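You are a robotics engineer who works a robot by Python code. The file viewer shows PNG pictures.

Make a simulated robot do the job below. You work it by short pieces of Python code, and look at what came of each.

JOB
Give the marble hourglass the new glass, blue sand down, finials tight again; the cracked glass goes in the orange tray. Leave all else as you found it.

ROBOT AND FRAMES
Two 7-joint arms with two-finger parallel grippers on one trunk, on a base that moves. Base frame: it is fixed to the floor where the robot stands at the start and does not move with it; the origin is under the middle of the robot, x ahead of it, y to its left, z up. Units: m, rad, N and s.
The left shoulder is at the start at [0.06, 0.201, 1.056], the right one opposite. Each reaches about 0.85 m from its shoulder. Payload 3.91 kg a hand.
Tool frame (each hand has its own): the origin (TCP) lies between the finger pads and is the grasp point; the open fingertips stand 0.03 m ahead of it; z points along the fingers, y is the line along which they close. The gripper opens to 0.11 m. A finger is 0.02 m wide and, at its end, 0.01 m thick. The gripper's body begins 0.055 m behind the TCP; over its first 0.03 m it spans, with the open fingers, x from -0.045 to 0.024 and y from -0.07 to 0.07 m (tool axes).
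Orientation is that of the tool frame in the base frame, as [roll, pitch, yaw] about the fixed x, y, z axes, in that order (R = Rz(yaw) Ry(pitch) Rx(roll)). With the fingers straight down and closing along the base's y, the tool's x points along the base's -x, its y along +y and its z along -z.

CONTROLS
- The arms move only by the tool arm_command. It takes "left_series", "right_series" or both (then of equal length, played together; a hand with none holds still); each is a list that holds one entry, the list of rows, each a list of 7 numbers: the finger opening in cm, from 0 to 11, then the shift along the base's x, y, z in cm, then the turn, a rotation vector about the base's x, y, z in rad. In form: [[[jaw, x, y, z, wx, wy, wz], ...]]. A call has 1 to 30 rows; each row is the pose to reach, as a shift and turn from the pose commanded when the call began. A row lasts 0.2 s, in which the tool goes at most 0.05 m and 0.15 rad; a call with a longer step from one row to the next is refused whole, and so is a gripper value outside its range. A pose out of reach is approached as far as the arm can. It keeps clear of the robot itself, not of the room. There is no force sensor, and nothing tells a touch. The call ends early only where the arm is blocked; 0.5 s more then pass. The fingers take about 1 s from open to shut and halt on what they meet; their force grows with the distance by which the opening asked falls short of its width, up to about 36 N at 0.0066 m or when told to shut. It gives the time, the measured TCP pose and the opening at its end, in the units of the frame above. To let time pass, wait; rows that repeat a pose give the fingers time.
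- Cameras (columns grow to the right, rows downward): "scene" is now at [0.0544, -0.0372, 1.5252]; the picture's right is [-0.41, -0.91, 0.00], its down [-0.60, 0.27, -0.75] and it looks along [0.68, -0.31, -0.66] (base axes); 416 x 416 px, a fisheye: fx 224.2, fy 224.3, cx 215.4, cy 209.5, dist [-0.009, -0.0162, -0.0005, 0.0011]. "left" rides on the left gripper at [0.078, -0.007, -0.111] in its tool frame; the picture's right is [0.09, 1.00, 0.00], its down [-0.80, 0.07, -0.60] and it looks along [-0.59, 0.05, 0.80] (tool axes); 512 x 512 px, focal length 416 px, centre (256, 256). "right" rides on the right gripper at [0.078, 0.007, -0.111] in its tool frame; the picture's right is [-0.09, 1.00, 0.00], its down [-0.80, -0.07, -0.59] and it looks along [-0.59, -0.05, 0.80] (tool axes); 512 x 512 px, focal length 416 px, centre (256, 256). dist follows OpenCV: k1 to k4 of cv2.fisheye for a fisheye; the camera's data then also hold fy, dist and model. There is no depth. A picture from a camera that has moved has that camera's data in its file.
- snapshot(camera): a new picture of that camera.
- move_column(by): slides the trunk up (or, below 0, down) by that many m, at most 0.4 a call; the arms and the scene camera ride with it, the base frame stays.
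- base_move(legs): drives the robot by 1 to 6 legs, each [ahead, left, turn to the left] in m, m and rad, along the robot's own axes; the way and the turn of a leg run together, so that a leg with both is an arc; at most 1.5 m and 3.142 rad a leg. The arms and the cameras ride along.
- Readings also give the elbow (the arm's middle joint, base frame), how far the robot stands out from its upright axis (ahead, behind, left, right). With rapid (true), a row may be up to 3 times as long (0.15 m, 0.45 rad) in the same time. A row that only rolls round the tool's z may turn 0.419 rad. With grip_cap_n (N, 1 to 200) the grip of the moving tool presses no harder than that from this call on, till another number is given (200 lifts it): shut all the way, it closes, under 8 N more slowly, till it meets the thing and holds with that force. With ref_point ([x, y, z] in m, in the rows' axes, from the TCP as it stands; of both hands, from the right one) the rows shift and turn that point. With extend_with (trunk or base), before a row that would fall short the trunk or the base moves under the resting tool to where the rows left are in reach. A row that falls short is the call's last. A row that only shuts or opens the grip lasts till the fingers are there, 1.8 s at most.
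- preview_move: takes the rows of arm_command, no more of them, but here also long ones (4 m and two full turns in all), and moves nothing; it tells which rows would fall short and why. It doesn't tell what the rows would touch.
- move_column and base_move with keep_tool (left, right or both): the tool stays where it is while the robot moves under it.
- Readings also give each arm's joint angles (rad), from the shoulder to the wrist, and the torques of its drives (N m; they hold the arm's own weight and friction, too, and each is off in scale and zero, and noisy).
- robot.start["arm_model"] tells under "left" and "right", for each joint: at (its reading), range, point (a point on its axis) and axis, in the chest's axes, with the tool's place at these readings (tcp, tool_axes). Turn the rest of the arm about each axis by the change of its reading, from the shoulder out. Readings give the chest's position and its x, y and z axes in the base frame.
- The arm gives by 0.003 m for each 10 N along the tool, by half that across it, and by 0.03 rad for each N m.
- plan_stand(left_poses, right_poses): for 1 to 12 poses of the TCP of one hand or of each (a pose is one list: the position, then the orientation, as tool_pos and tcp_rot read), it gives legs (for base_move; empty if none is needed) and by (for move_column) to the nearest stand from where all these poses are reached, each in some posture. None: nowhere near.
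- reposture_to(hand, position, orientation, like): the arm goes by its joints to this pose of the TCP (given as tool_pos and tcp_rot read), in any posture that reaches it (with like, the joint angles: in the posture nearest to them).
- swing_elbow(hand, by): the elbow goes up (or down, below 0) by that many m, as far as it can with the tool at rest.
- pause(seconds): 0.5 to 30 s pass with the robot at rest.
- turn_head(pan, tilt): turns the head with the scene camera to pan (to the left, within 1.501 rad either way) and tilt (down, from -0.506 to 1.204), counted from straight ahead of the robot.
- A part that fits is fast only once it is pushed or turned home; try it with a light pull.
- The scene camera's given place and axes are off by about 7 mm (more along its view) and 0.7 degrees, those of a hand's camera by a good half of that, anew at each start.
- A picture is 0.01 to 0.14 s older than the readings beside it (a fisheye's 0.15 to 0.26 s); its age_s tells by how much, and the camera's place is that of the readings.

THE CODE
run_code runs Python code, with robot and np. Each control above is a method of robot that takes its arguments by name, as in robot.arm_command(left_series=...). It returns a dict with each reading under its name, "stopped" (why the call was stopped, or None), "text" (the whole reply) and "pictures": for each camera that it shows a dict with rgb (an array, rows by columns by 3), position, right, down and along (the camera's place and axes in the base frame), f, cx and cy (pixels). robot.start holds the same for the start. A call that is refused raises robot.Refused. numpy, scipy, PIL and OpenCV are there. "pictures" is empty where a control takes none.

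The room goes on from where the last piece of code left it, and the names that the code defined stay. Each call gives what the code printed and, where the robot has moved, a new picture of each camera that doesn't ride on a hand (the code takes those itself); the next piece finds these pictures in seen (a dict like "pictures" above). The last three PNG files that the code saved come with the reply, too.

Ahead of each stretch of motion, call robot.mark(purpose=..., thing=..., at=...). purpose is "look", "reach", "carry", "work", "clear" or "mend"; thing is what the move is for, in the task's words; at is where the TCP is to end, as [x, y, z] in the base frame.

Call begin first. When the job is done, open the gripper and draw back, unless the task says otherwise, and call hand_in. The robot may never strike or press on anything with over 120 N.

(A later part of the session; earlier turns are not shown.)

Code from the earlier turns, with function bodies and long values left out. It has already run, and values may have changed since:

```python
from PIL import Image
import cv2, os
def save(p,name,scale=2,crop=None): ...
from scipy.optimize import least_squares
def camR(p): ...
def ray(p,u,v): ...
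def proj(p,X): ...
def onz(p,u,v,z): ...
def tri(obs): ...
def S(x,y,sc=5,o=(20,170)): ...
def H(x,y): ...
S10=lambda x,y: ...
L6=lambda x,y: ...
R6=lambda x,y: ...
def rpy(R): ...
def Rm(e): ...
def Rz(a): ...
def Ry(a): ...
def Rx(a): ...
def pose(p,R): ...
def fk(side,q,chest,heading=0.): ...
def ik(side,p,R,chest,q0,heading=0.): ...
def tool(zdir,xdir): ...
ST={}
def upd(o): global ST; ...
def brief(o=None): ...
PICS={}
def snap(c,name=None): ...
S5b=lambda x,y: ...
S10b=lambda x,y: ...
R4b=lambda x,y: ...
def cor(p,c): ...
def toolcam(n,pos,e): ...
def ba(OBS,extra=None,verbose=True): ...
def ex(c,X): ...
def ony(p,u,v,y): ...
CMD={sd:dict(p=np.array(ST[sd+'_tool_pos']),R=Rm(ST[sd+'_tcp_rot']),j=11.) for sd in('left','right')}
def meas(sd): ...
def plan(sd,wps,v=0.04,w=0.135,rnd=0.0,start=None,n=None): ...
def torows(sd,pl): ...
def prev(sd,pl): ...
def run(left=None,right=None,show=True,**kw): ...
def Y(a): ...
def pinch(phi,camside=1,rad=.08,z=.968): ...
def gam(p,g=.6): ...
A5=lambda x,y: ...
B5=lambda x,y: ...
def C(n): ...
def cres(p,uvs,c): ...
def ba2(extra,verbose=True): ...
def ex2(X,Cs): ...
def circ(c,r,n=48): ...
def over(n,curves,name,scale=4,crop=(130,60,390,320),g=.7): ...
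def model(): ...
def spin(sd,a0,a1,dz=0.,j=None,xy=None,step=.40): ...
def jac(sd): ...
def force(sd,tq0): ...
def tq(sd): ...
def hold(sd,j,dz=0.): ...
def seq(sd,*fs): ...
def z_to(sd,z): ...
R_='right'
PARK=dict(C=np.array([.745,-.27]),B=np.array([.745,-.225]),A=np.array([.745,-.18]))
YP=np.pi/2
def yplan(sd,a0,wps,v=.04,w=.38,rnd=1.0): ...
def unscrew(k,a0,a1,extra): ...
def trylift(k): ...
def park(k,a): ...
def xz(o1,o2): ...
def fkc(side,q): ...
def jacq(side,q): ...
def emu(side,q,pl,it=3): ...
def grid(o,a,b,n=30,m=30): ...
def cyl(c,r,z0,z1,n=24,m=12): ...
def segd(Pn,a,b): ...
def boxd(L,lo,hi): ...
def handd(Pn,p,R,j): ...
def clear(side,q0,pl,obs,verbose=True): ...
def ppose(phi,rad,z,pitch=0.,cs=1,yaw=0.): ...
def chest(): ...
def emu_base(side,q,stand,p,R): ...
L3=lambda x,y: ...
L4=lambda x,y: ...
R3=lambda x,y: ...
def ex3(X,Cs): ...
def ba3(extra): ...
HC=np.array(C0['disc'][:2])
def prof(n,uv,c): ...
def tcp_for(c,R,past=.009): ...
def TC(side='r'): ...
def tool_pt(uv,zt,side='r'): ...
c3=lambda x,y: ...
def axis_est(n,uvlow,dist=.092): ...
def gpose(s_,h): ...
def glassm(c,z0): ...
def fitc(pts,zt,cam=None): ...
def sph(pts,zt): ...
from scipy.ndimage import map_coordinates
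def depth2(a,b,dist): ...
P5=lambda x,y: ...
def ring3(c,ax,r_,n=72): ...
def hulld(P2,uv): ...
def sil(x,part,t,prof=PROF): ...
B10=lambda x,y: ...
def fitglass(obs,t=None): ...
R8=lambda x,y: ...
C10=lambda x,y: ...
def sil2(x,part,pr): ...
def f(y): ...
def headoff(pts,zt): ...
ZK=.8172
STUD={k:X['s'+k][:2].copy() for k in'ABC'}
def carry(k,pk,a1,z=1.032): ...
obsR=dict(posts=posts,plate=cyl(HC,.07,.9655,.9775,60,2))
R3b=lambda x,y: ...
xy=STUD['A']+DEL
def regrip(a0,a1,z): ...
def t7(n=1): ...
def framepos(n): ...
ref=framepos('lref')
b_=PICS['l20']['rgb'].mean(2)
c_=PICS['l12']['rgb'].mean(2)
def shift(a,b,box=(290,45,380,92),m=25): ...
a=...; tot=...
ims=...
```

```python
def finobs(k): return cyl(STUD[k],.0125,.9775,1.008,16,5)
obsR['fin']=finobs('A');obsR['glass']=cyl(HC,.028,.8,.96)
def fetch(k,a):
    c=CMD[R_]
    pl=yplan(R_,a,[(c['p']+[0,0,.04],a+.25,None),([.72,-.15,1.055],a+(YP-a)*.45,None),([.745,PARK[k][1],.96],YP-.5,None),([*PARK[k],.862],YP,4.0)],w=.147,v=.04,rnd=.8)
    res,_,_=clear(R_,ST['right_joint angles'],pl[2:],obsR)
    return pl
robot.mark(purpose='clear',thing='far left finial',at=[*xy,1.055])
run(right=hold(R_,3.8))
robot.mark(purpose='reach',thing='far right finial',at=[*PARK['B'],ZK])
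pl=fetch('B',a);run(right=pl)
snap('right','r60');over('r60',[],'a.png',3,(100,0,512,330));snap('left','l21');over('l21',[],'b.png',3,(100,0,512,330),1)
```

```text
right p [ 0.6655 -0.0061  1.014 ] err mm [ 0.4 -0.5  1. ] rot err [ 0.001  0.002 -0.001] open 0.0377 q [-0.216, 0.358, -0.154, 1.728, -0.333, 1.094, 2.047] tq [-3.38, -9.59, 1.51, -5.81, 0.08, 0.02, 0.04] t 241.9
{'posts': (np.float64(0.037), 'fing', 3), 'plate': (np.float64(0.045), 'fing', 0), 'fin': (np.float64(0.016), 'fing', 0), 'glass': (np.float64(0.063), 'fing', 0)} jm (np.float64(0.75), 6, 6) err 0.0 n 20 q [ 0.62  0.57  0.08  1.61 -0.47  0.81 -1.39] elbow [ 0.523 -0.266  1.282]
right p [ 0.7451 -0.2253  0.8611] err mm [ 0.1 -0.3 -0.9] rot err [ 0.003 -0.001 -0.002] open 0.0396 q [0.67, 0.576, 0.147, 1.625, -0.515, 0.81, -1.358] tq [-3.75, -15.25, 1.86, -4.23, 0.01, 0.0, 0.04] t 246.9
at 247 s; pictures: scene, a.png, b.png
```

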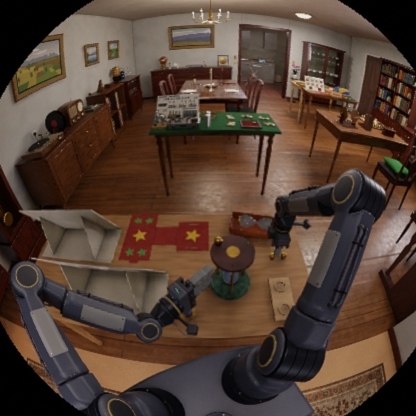

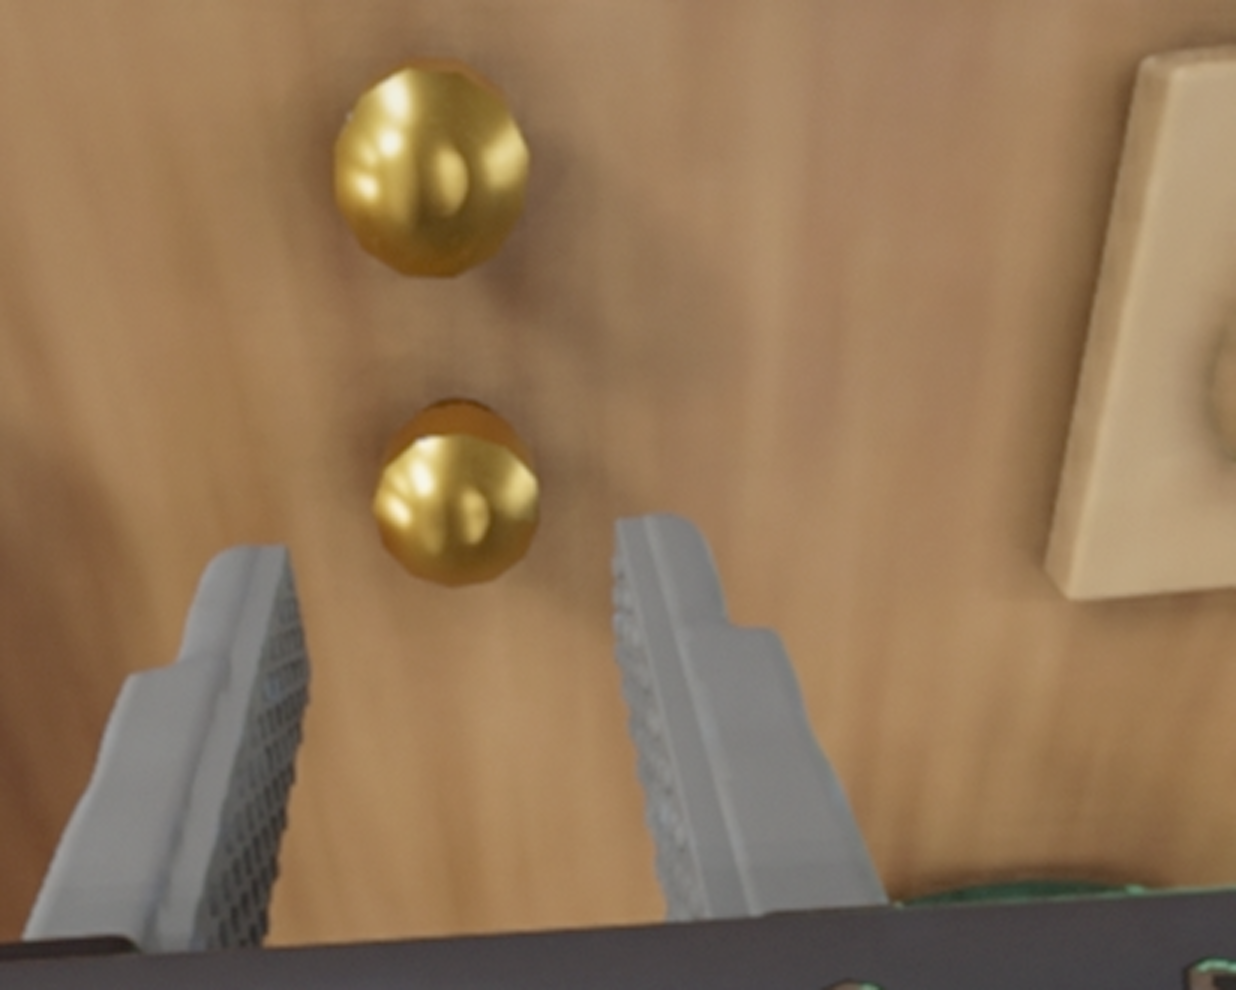

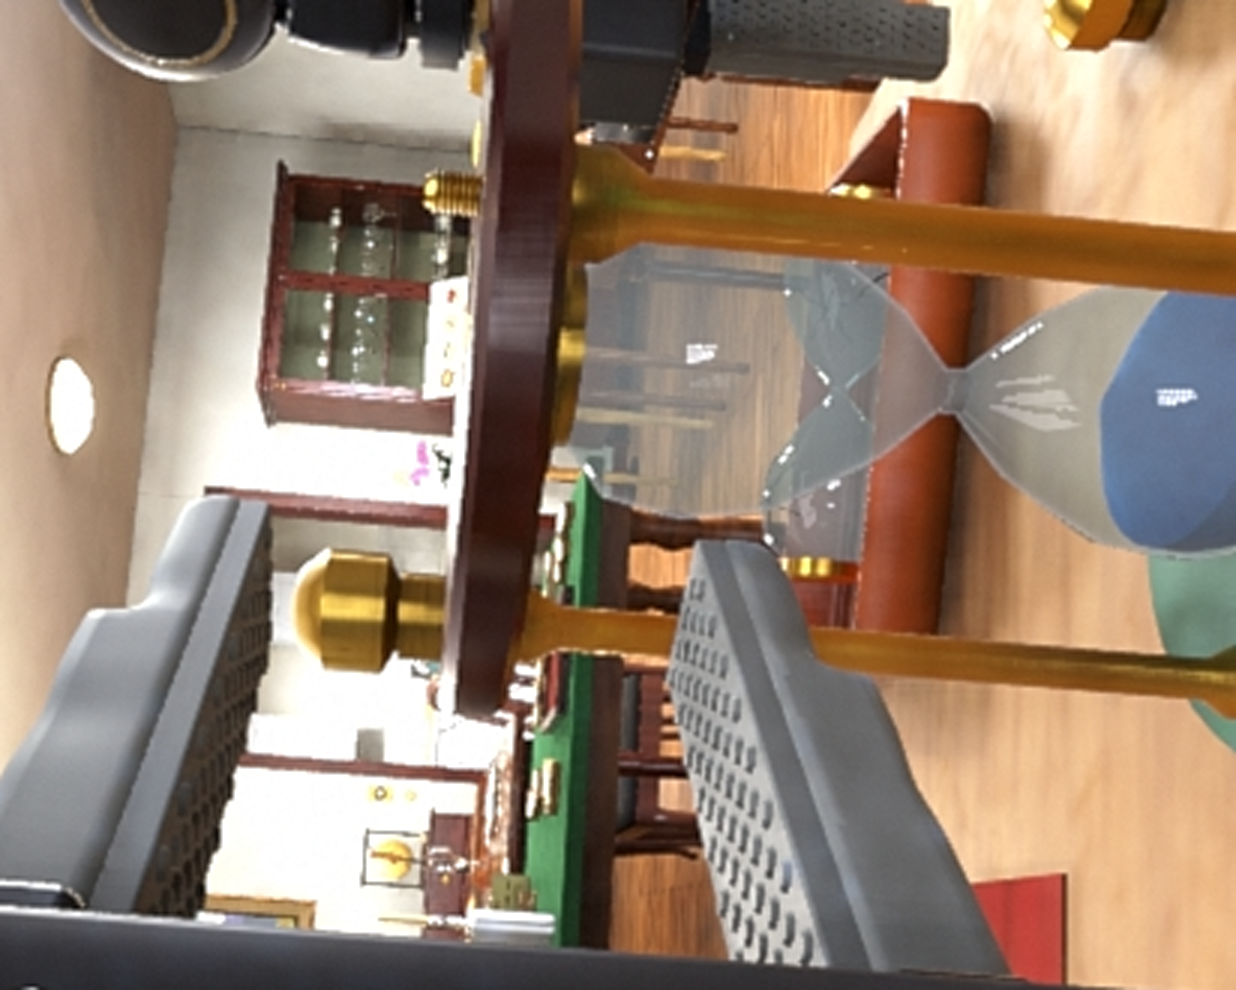

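```python
pk=PARK['B']+[.0006,.001]
run(right=plan(R_,[(np.r_[pk,ZK],None,3.2)],v=.018)+[(np.r_[pk,ZK],Y(YP),0.)])
snap('right','r61');over('r61',[],'a.png',3,(100,0,512,330))
A1=3.3;DEL=np.array([.0019,.0011]);xy=STUD['B']+DEL
def carry(k,pk,a1,xy,z):
    mid={'B':[.715,-.16,1.05],'C':[.665,-.17,1.05]}[k]
    return yplan(R_,YP,[([*pk,ZK+.02],YP+.05,None),([.745,pk[1],.96],YP+.55,None),(mid,YP+(a1-YP)*.66,None),([*xy,1.05],a1-.08,None),([*xy,z],a1,None)],w=.147,v=.04,rnd=.8)
robot.mark(purpose='carry',thing='far right finial',at=[*xy,1.017])
pl=carry('B',pk,A1,xy,1.027);res,_,_=clear(R_,ST['right_joint angles'],pl,obsR)
if .022<ST['right_opening']<.026 and min(v[0] for v in res.values())>.007:
    run(right=pl);tr0=tq(R_)
    snap('right','r62');snap('left','l22')
    over('r62',model()[:2],'b.png',3,(100,0,512,330));save(PICS['l22'],'c.png',10,(190,0,300,90))
```

```text
right p [ 0.7451 -0.2244  0.8178] err mm [-0.5 -0.4  0.6] rot err [ 0.005  0.007 -0.002] open 0.0237 q [0.674, 0.675, 0.119, 1.613, -0.546, 0.724, -1.335] tq [-3.72, -15.38, 1.98, -4.03, 0.0, -0.02, 0.0] t 248.8
{'posts': (np.float64(0.01), 'fing', 12), 'plate': (np.float64(0.02), 'fing', 12), 'fin': (np.float64(0.062), 'fing', 12), 'glass': (np.float64(0.039), 'fing', 12)} jm (np.float64(0.31), 7, 12) err 0.0 n 13 q [ 0.61  0.22  0.6   1.79 -0.52  1.19 -2.69] elbow [ 0.427 -0.263  1.347]
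right p [ 0.6652 -0.0961  1.0261] err mm [ 1.   0.4 -0.9] rot err [ 0.004  0.001 -0.003] open 0.0237 q [0.597, 0.223, 0.581, 1.799, -0.511, 1.176, -2.69] tq [-2.58, -10.82, 2.75, -5.56, -0.01, -0.15, 0.03] t 251.8
at 252 s; pictures: scene, a.png, b.png, c.png
```

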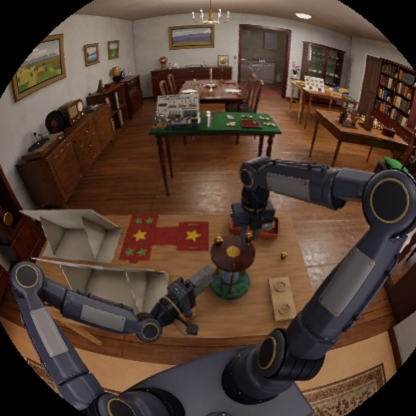

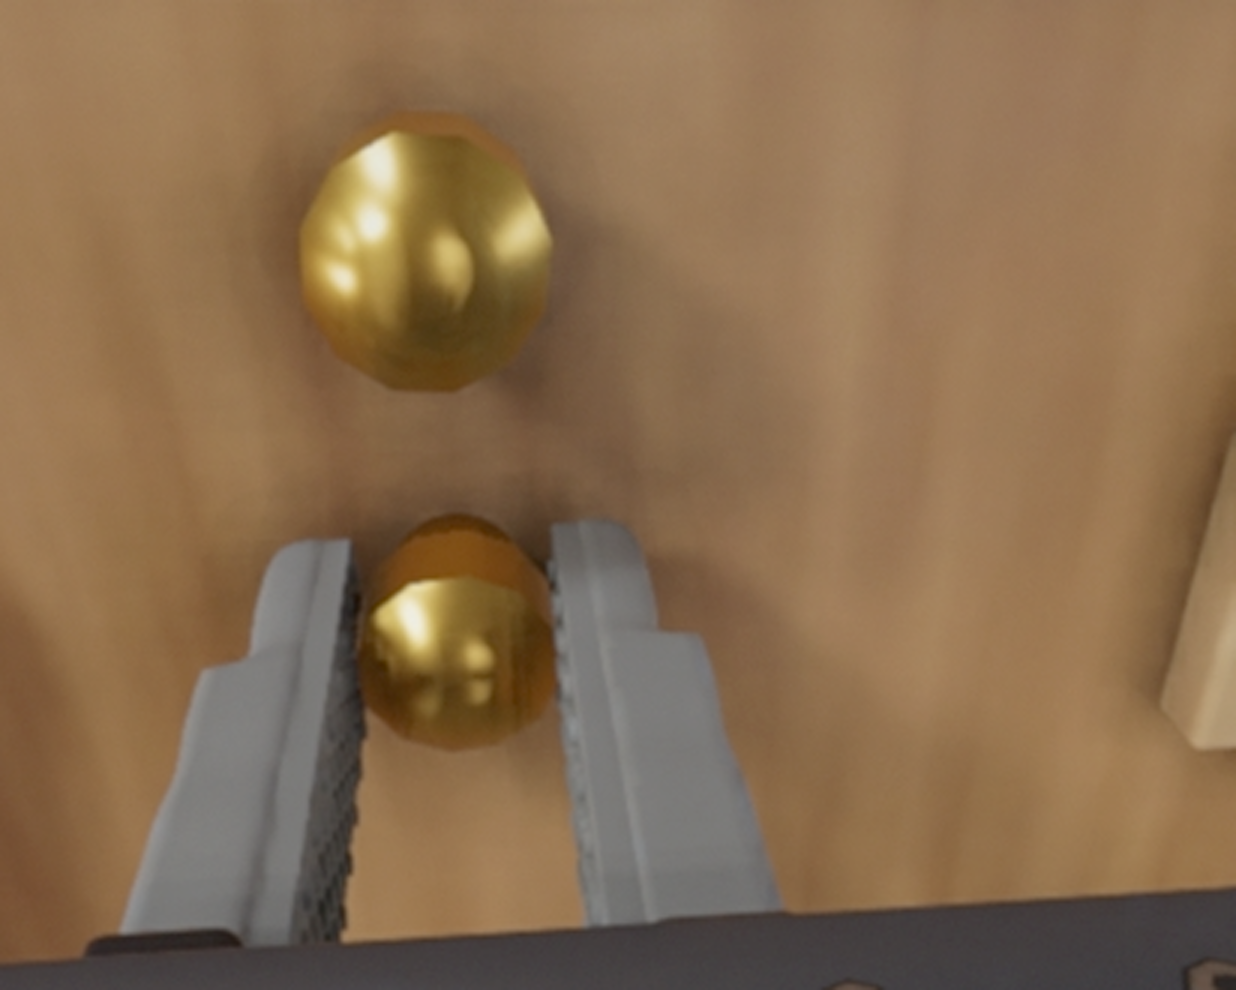

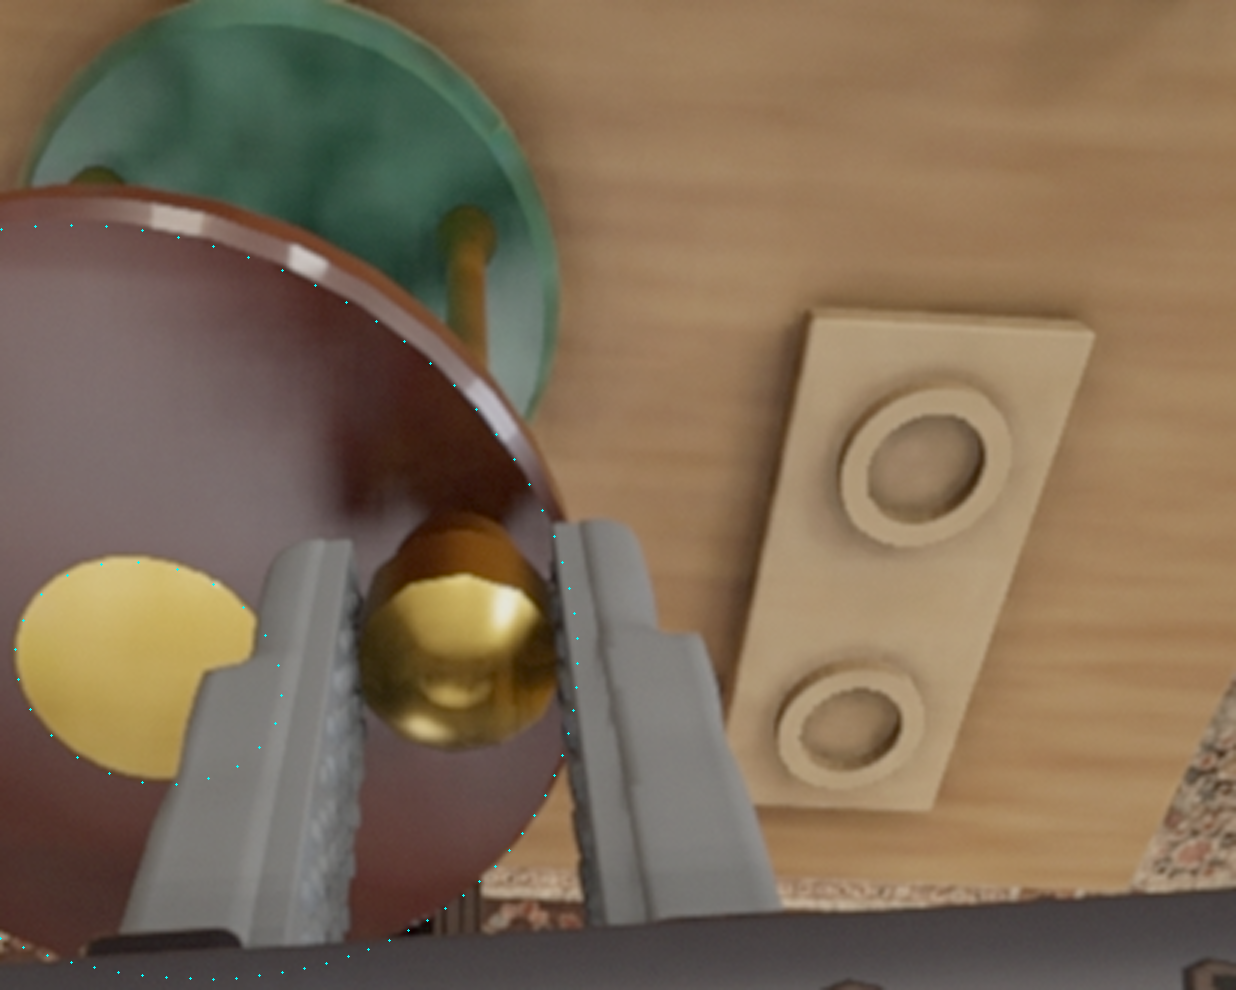

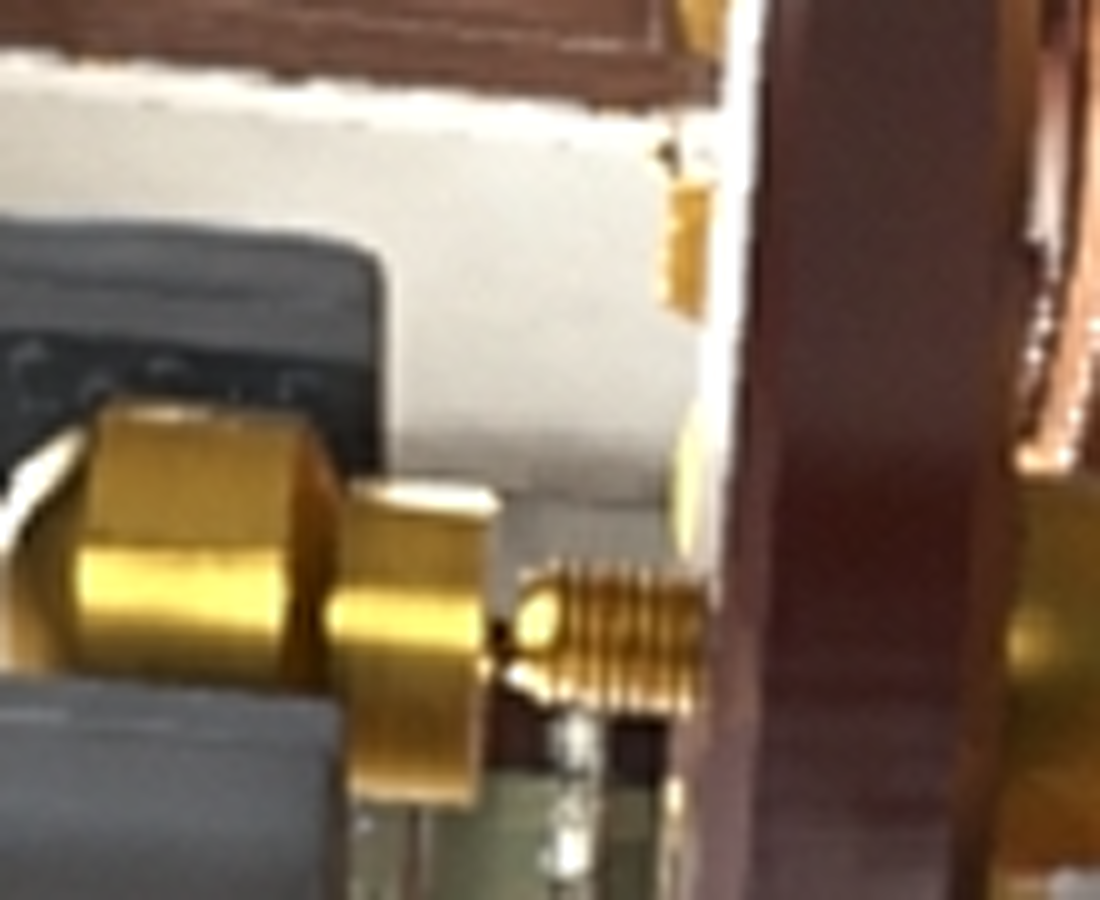

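```python
def disc_pts(n,guess_c,zt,r_=.0202):
    im=PICS[n]['rgb'].astype(float);g=cv2.GaussianBlur(im[...,1]-.6*im[...,2],(0,0),.6);t=TC();out=[]
    for a_ in np.linspace(0,2*np.pi,72,endpoint=False):
        rr=np.linspace(r_-.005,r_+.005,41);P_=np.c_[guess_c[0]+rr*np.cos(a_),guess_c[1]+rr*np.sin(a_),np.full(41,zt)];uv=proj(t,P_)
        if uv.min()<2 or uv[:,0].max()>509 or uv[:,1].max()>300:continue
        v=map_coordinates(g,[uv[:,1],uv[:,0]],order=1);red=map_coordinates(im[...,0]-im[...,1],[uv[:,1],uv[:,0]],order=1)
        hi,lo=v[:6].mean(),v[-6:].mean()
        if hi-lo<15 or red[-6:].mean()<8 or red[:6].mean()<8:continue
        i=np.argmax(v<(hi+lo)/2)
        if 5<i<36:
            f_=(v[i-1]-(hi+lo)/2)/(v[i-1]-v[i]);out.append(uv[i-1]+(uv[i]-uv[i-1])*f_)
    return np.array(out)
def stud_in_tool(n,k,yaw,ztcp):
    zt=ztcp-.9773;rel=(Y(yaw).T@np.r_[HC-STUD[k],0])[:2]
    uv=disc_pts(n,rel,zt);Q=np.array([tool_pt(u,zt)[:2] for u in uv])
    f=least_squares(lambda x:(np.linalg.norm(Q-x,axis=1)-.0202)*1e3,rel,loss='soft_l1',f_scale=.2)
    return ((f.x-rel)*1000).round(2),len(uv),np.median(abs(f.fun)).round(2)
for args in[('r5','C',-2.1,1.0137),('r6','C',-1.8,1.0137),('r7','C',.9,1.0142),('r8','C',3.75,1.0147),('r12','C',3.75,1.0156),('r21','B',4.0,1.0185),('r25','A',4.31,1.0185),('r54','A',-2.06,1.0151),('r55','A',-.9,1.0134),('r58','A',.118,1.013),('r59','A',-1.382,1.013),('r53','A',3.7,1.027),('r62','B',3.3,1.027)]:
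    print(args,stud_in_tool(*args))
save(gam(PICS['r62'],.45),'a.png',12,(220,145,290,205))
print('pB',tool_pt(R3b(467,234),1.027-.806),'pA in r53',tool_pt(R3b(466,212),1.027-.806),'pA r54',tool_pt(R3b(463,237),1.015-.806),'pC r15',tool_pt(R3(757,238),1.019-.806))
```

```text
('r5', 'C', -2.1, 1.0137) (array([ 1.77, -0.56]), 72, np.float64(0.34))
('r6', 'C', -1.8, 1.0137) (array([ 2.  , -0.58]), 72, np.float64(0.3))
('r7', 'C', 0.9, 1.0142) (array([1.17, 0.09]), 29, np.float64(0.05))
('r8', 'C', 3.75, 1.0147) (array([ 1.28, -0.43]), 36, np.float64(0.12))
('r12', 'C', 3.75, 1.0156) (array([ 0.99, -0.37]), 39, np.float64(0.14))
('r21', 'B', 4.0, 1.0185) (array([ 1.44, -0.04]), 72, np.float64(0.18))
('r25', 'A', 4.31, 1.0185) (array([ 0.98, -0.14]), 17, np.float64(0.11))
('r54', 'A', -2.06, 1.0151) (array([ 1.63, -0.93]), 16, np.float64(0.08))
('r55', 'A', -0.9, 1.0134) (array([1.89, 0.28]), 46, np.float64(0.16))
('r58', 'A', 0.118, 1.013) (array([2.35, 1.29]), 72, np.float64(0.38))
('r59', 'A', -1.382, 1.013) (array([ 2.7 , -1.09]), 17, np.float64(0.13))
('r53', 'A', 3.7, 1.027) (array([3.04, 0.31]), 19, np.float64(0.06))
('r62', 'B', 3.3, 1.027) (array([-0.74,  0.39]), 47, np.float64(0.05))
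pB [-0.0009  0.0013  0.221 ] pA in r53 [0.0043 0.0015 0.221 ] pA r54 [0.0014 0.0005 0.209 ] pC r15 [ 0.0003 -0.0011  0.213 ]
at 252 s; pictures: a.png
```

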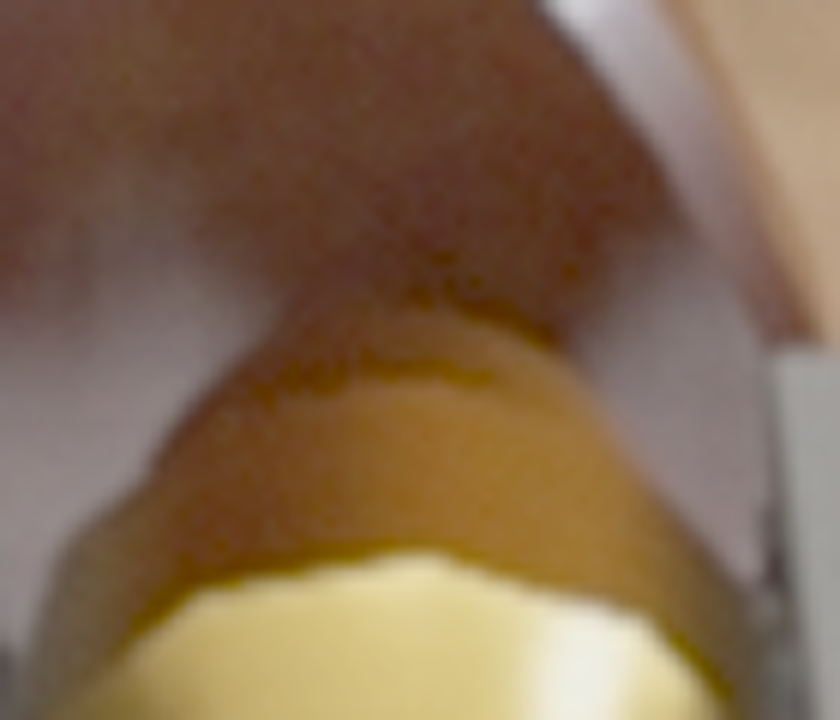

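```python
REFS=np.array([1.5,-.3])
xy=xy+(Y(A1)@np.r_[(np.array([-.74,.39])-REFS)/1000,0])[:2];print(xy)
run(right=[(np.r_[xy,z],Y(A1),0.) for z in(1.025,1.0225,1.0205,1.0185)]);F=force(R_,tr0);print(F)
snap('right','r63');print(stud_in_tool('r63','B',A1,1.0185))
if F[2]>-3.5:
    robot.mark(purpose='work',thing='far right finial',at=[*xy,1.013])
    run(right=[(np.r_[xy,z],Y(A1),0.) for z in(1.017,1.0152)]);print(force(R_,tr0))
snap('right','r64');print(stud_in_tool('r64','B',A1,1.0163));snap('left','l23');save(PICS['l23'],'c.png',10,(190,0,300,90))
```

```text
[ 0.6621 -0.0975]
right p [ 0.6625 -0.0966  1.0181] err mm [ 0.4  0.9 -0.4] rot err [ 0.004 -0.001 -0.005] open 0.0237 q [0.604, 0.225, 0.574, 1.822, -0.518, 1.148, -2.684] tq [-2.73, -10.46, 2.6, -5.18, 0.02, 0.37, 0.03] t 253.1
[-2.0023  0.0965  0.1669]
(array([ 1.46, -0.39]), 46, np.float64(0.07))
right p [ 0.6622 -0.0973  1.0157] err mm [0.1 0.2 0.5] rot err [-0.    -0.001 -0.005] open 0.0236 q [0.6, 0.232, 0.572, 1.822, -0.525, 1.147, -2.679] tq [-2.84, -8.19, 2.21, -4.08, 0.26, 0.01, -0.01] t 253.7
[-0.245   1.5037 -5.9666]
(array([ 1.55, -0.1 ]), 46, np.float64(0.08))
at 254 s; pictures: scene, c.png
```

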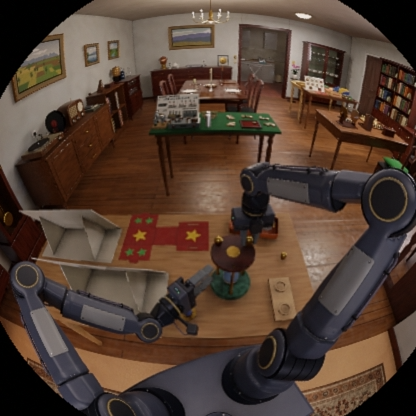

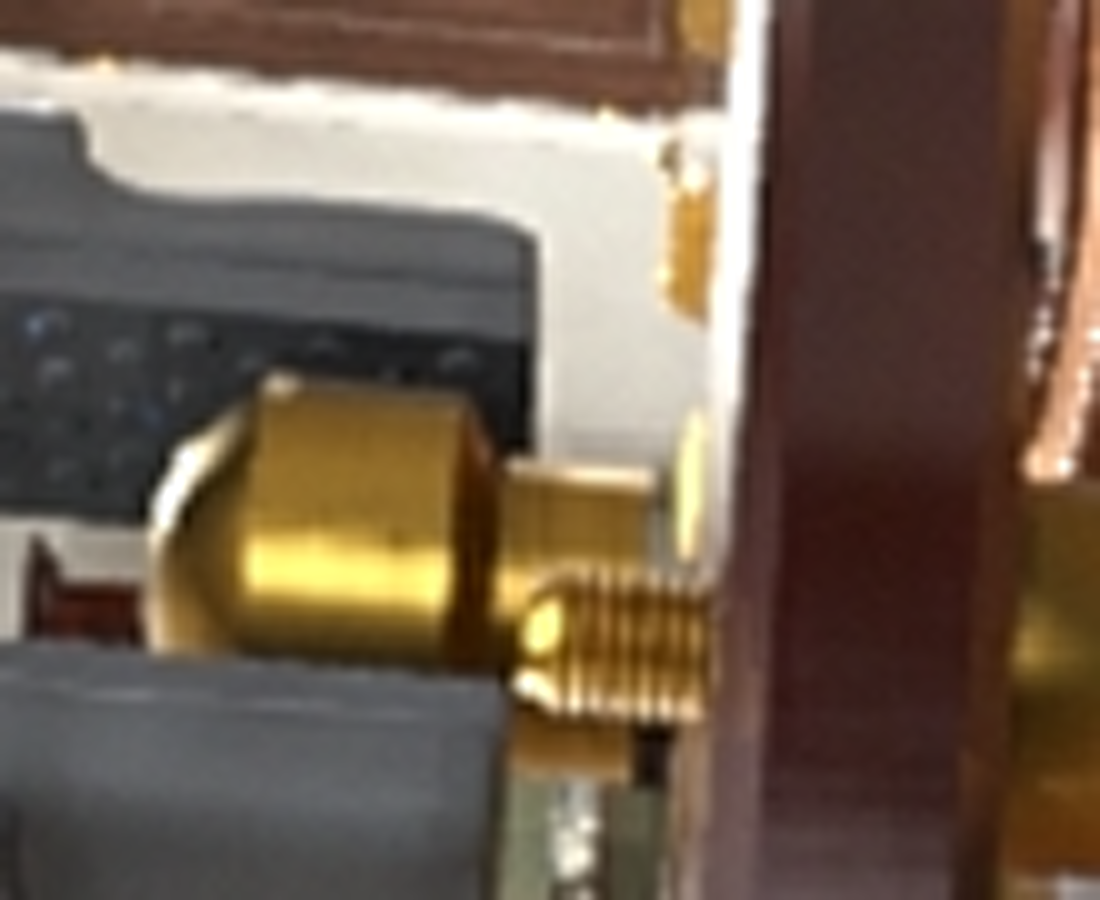

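```python
def screw_on(A1,name):
    S_=4.712;z=1.0152
    run(right=spin(R_,A1,A1-S_,-.0008));snap('left',name+'1')
    for i in(1,2):
        run(right=regrip(A1-S_,A1,1.0160-.00075*i),show=False);run(right=spin(R_,A1,A1-S_,-.0009))
    run(right=regrip(A1-S_,A1,1.0137),show=False)
    a=A1-(18.7-3*S_);run(right=spin(R_,A1,a,-.0008));tot=18.7;ref=framepos('lref')
    for i in range(6):
        if t7()>.26:break
        da=.25 if t7()<.1 else .18
        run(right=[(CMD[R_]['p'],Y(a-da),0.)],show=False);a-=da;tot+=da
        sh=shift(ref,framepos(name+'2'));print('turns',round(tot/6.283,3),'t7',t7(),'shift',sh)
        if abs(sh).max()>2.5:break
    return a
a=screw_on(A1,'lB')
save(PICS['lB1'],'a.png',10,(190,0,300,90));save(snap('left','l24'),'b.png',10,(190,0,300,90));snap('right','r65');over('r65',model()[:2],'c.png',3,(100,0,512,330))
```

```text
right p [ 0.6614 -0.0958  1.0151] err mm [-0.7  1.7  0.7] rot err [0.001 0.002 0.004] open 0.0236 q [0.054, 0.201, -0.065, 1.824, -0.379, 1.091, 1.894] tq [-3.21, -7.55, 1.69, -4.26, 0.25, -0.28, 0.05] t 256.7
right p [ 0.663  -0.0989  1.0147] err mm [ 0.9 -1.4  0.3] rot err [-0.     0.001 -0.003] open 0.0237 q [0.068, 0.202, -0.051, 1.826, -0.382, 1.089, 1.904] tq [-3.6, -7.76, 2.44, -4.49, 0.54, -0.05, 0.06] t 264.1
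right p [ 0.662  -0.0978  1.0146] err mm [-0.1 -0.3  1. ] rot err [ 0.002 -0.002  0.   ] open 0.0236 q [0.045, 0.199, -0.077, 1.831, -0.377, 1.079, 1.897] tq [-3.31, -8.22, 1.99, -5.19, 0.32, 0.26, 0.0] t 271.5
right p [ 0.6621 -0.0982  1.0141] err mm [ 0.  -0.7  1.2] rot err [ 0.    -0.001 -0.003] open 0.0237 q [0.096, 0.202, -0.023, 1.833, -0.387, 1.079, 1.761] tq [-3.21, -9.04, 2.02, -5.02, 0.3, 0.22, 0.05] t 278.7
turns 3.016 t7 0.12 shift [0.03 0.13]
turns 3.045 t7 0.21 shift [0.01 0.25]
turns 3.073 t7 0.3 shift [ 0.05 -0.07]
at 280 s; pictures: scene, a.png, b.png, c.png
```

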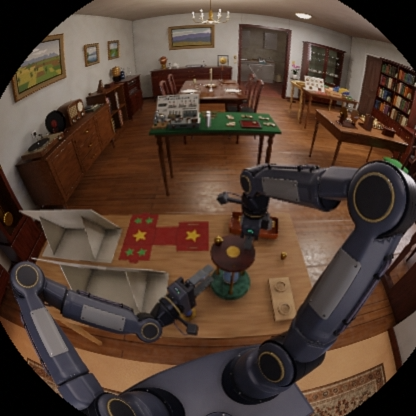

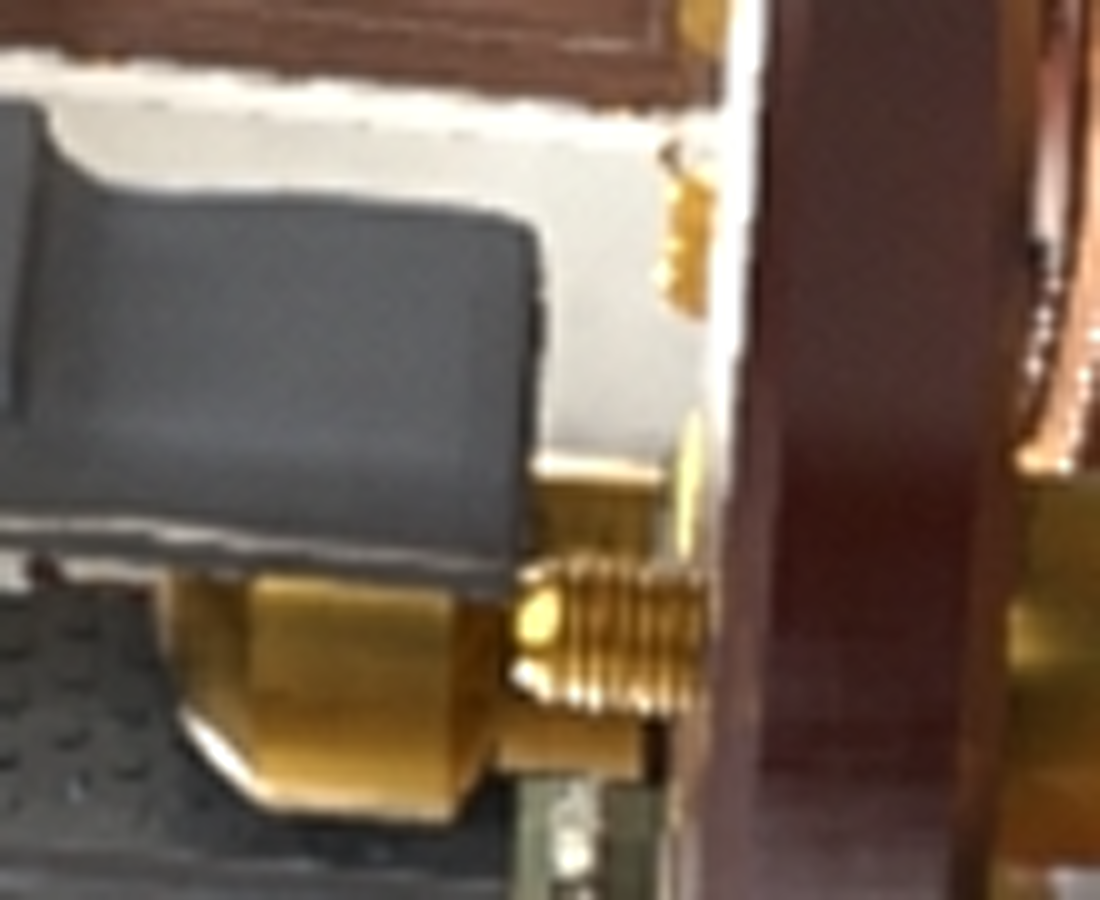

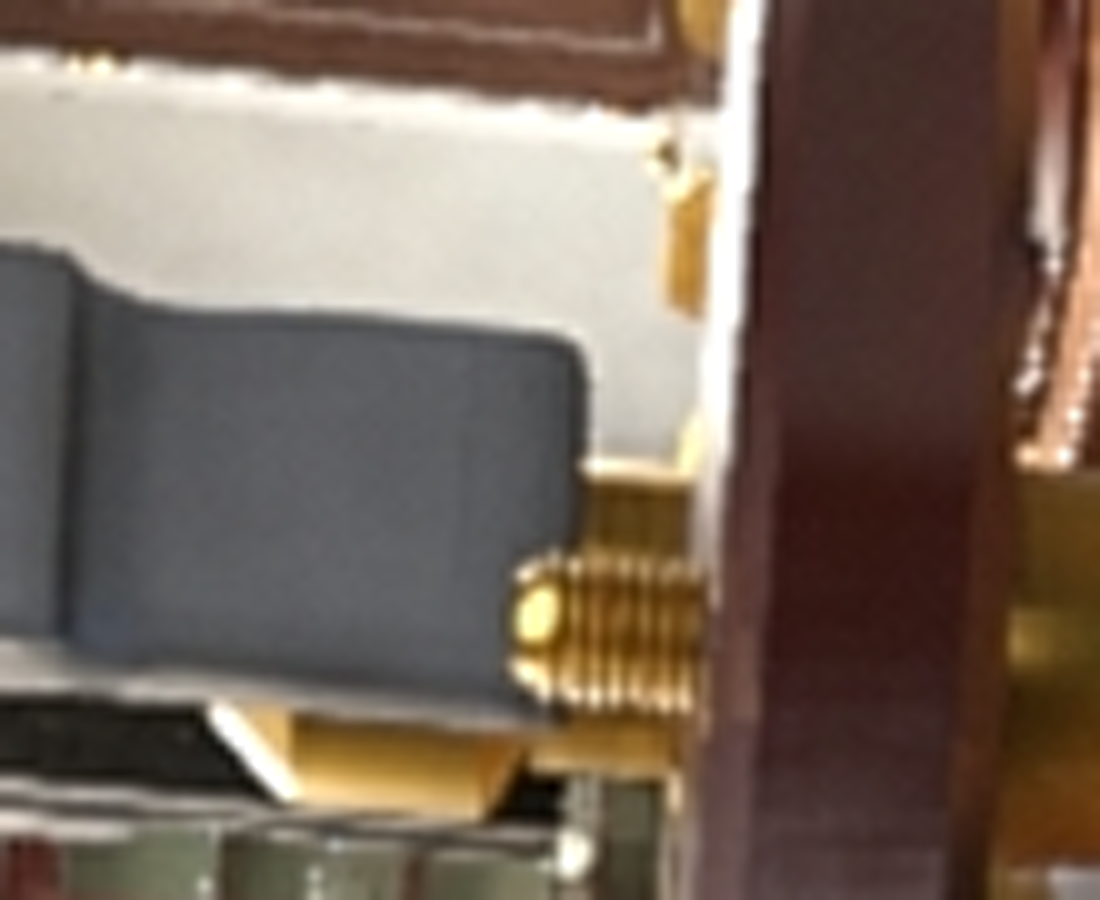

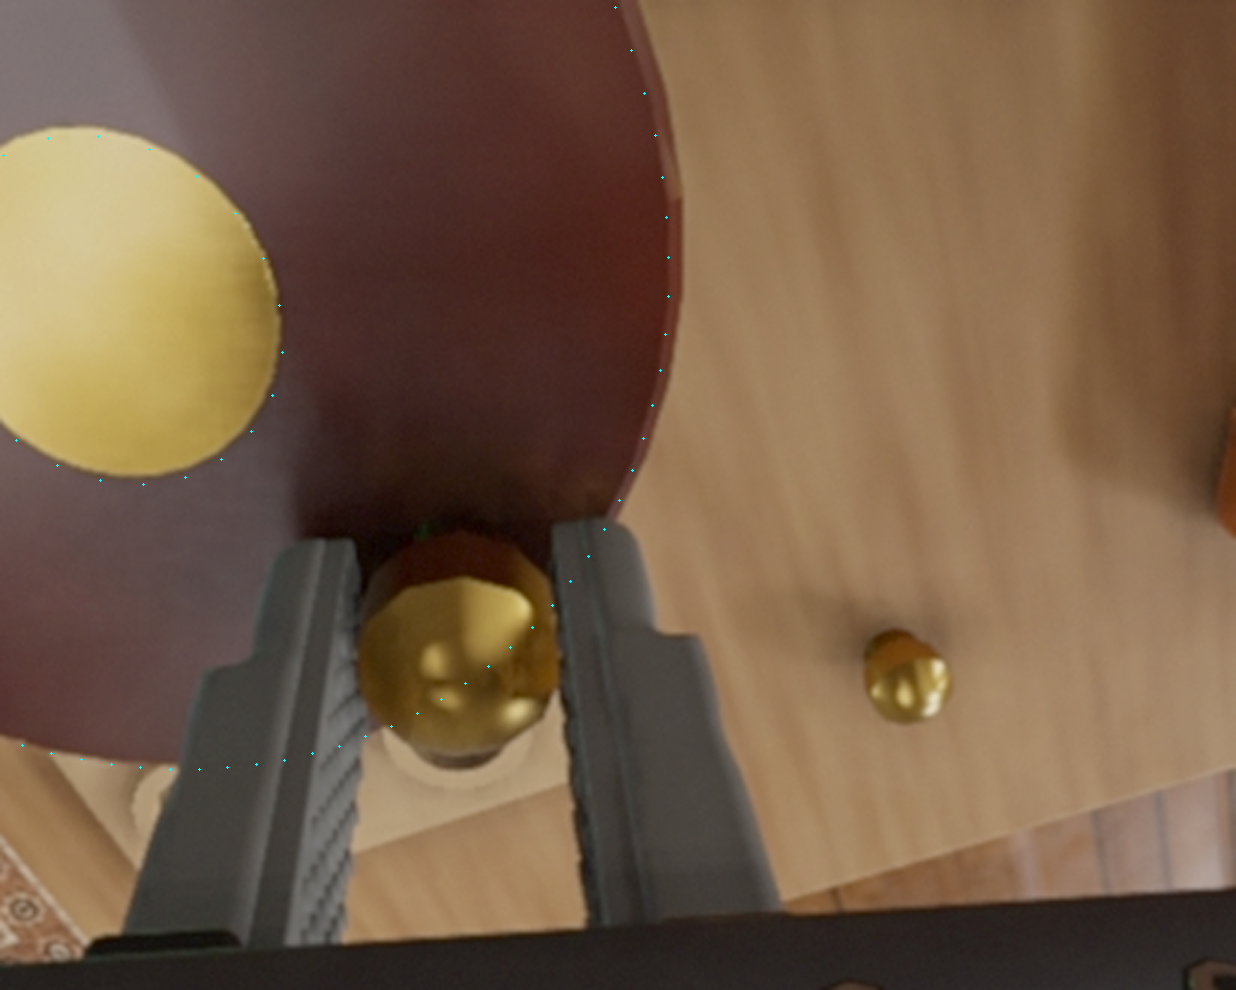

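```python
robot.mark(purpose='clear',thing='finial (far right)',at=[0.6621,-0.0975,1.053])
run(right=hold(R_,3.8))
obsR['finB']=finobs('B')
robot.mark(purpose='reach',thing='third finial',at=[0.745,-0.27,ZK])
pl=fetch('C',a)
print(len(pl))
run(right=pl)
n=snap('right','rC0')
over(n,[],'a.png',3,(100,0,512,330))
print(ST['right_joint angles'],ST['right_tool_pos'])
```

```text
right p [ 0.6615 -0.096   1.0139] err mm [-0.6  1.5  1. ] rot err [ 0.002 -0.001 -0.001] open 0.0377 q [0.017, 0.204, -0.11, 1.831, -0.368, 1.075, 2.353] tq [-2.79, -7.95, 1.7, -5.93, 0.03, -0.03, 0.04] t 281.2
{'posts': (np.float64(0.037), 'fing', 1), 'plate': (np.float64(0.045), 'fing', 0), 'fin': (np.float64(0.077), 'fing', 0), 'glass': (np.float64(0.065), 'fing', 0), 'finB': (np.float64(0.015), 'fing', 0)} jm (np.float64(0.75), 6, 7) err 0.0 n 23 q [ 0.77  0.57  0.16  1.58 -0.49  0.84 -1.48] elbow [ 0.515 -0.292  1.276]
25
right p [ 0.7448 -0.2706  0.8616] err mm [-0.2 -0.6 -0.4] rot err [-0.     0.005  0.001] open 0.0398 q [0.815, 0.578, 0.222, 1.576, -0.536, 0.845, -1.449] tq [-3.49, -15.75, 2.04, -4.36, 0.04, -0.02, 0.05] t 286.8
Traceback (most recent call last):
  File "code100", line 9, in <module>
    over(n,[],'a.png',3,(100,0,512,330))
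    ~~~~^^^^^^^^^^^^^^^^^^^^^^^^^^^^^^^^
  File "code15", line 9, in over
    p=C(n);a=gam(PICS[n],g)['rgb'][crop[1]:crop[3],crop[0]:crop[2]];a=cv2.resize(a,None,fx=scale,fy=scale,interpolation=cv2.INTER_CUBIC)
  File "code14", line 19, in C
    def C(n): return cor(cor(PICS[n],CAL[n[0]]),PC.get(n,np.zeros(6)))
                             ~~~~^^^
TypeError: unhashable type: 'dict'
at 287 s; pictures: scene
```

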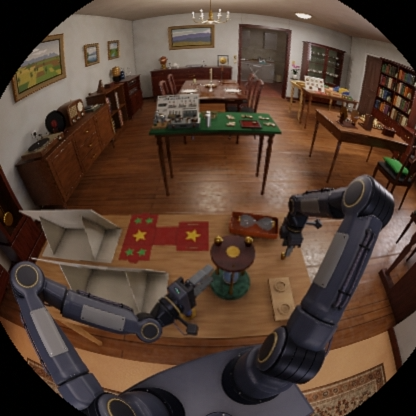

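```python
over('rC0',[],'a.png',3,(100,0,512,330))
print([k for k in PICS.keys()][-25:])
```

```text
['l16', 'l17', 'r54', 'l18', 'l19', 'r55', 'lref', 'l20', 'r56', 'r57', 'r58', 'r59', 'r60', 'l21', 'r61', 'r62', 'l22', 'r63', 'r64', 'l23', 'lB1', 'lB2', 'l24', 'r65', 'rC0']
at 287 s; pictures: a.png
```

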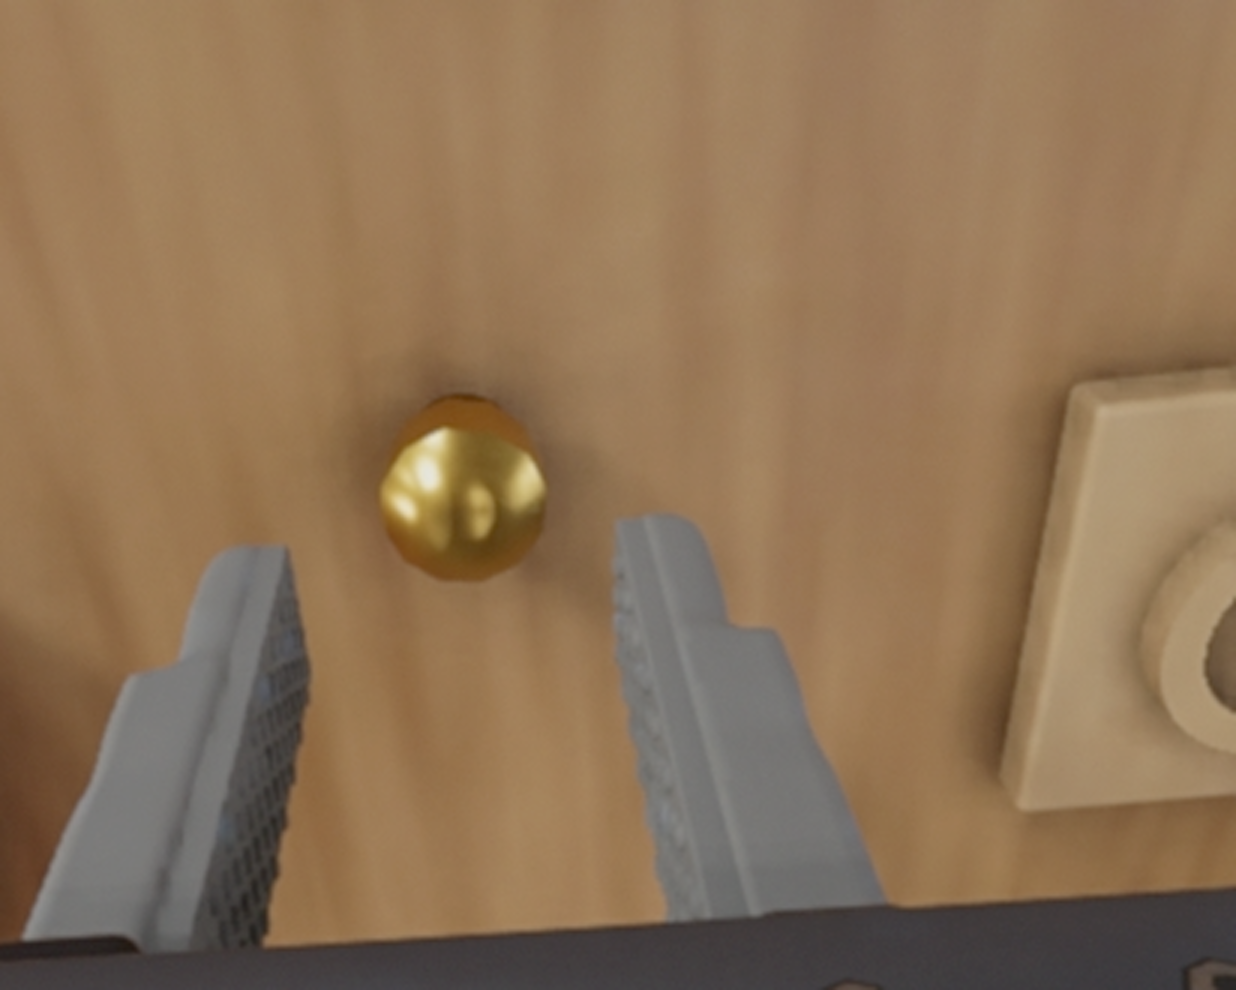

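```python
from PIL import Image
names=['r54','r55','r56','r57','r58','r59','r60','r61','r62','r63','r64','r65','rC0']
for k in names: print(k,np.round(PICS[k]['position'],4))
ims=[cv2.resize(PICS[k]['rgb'][90:250,175:335],None,fx=2.5,fy=2.5,interpolation=cv2.INTER_CUBIC) for k in names[1:]]
im=np.vstack([np.hstack(ims[i:i+4]) for i in (0,4,8)])
Image.fromarray(im).save('a.png')
```

```text
r54 [0.7081 0.06   1.1274]
r55 [0.6209 0.0599 1.1261]
r56 [0.7164 0.0548 1.1242]
r57 [ 0.5898 -0.0304  1.1257]
r58 [ 0.586  -0.0075  1.1242]
r59 [0.6557 0.0725 1.1245]
r60 [ 0.737  -0.3054  0.9724]
r61 [ 0.7382 -0.305   0.9294]
r62 [ 0.7421 -0.0919  1.1372]
r63 [ 0.7398 -0.0938  1.1299]
r64 [ 0.741  -0.0934  1.1285]
r65 [ 0.6904 -0.0252  1.1253]
rC0 [ 0.7393 -0.3498  0.9741]
at 287 s; pictures: a.png
```

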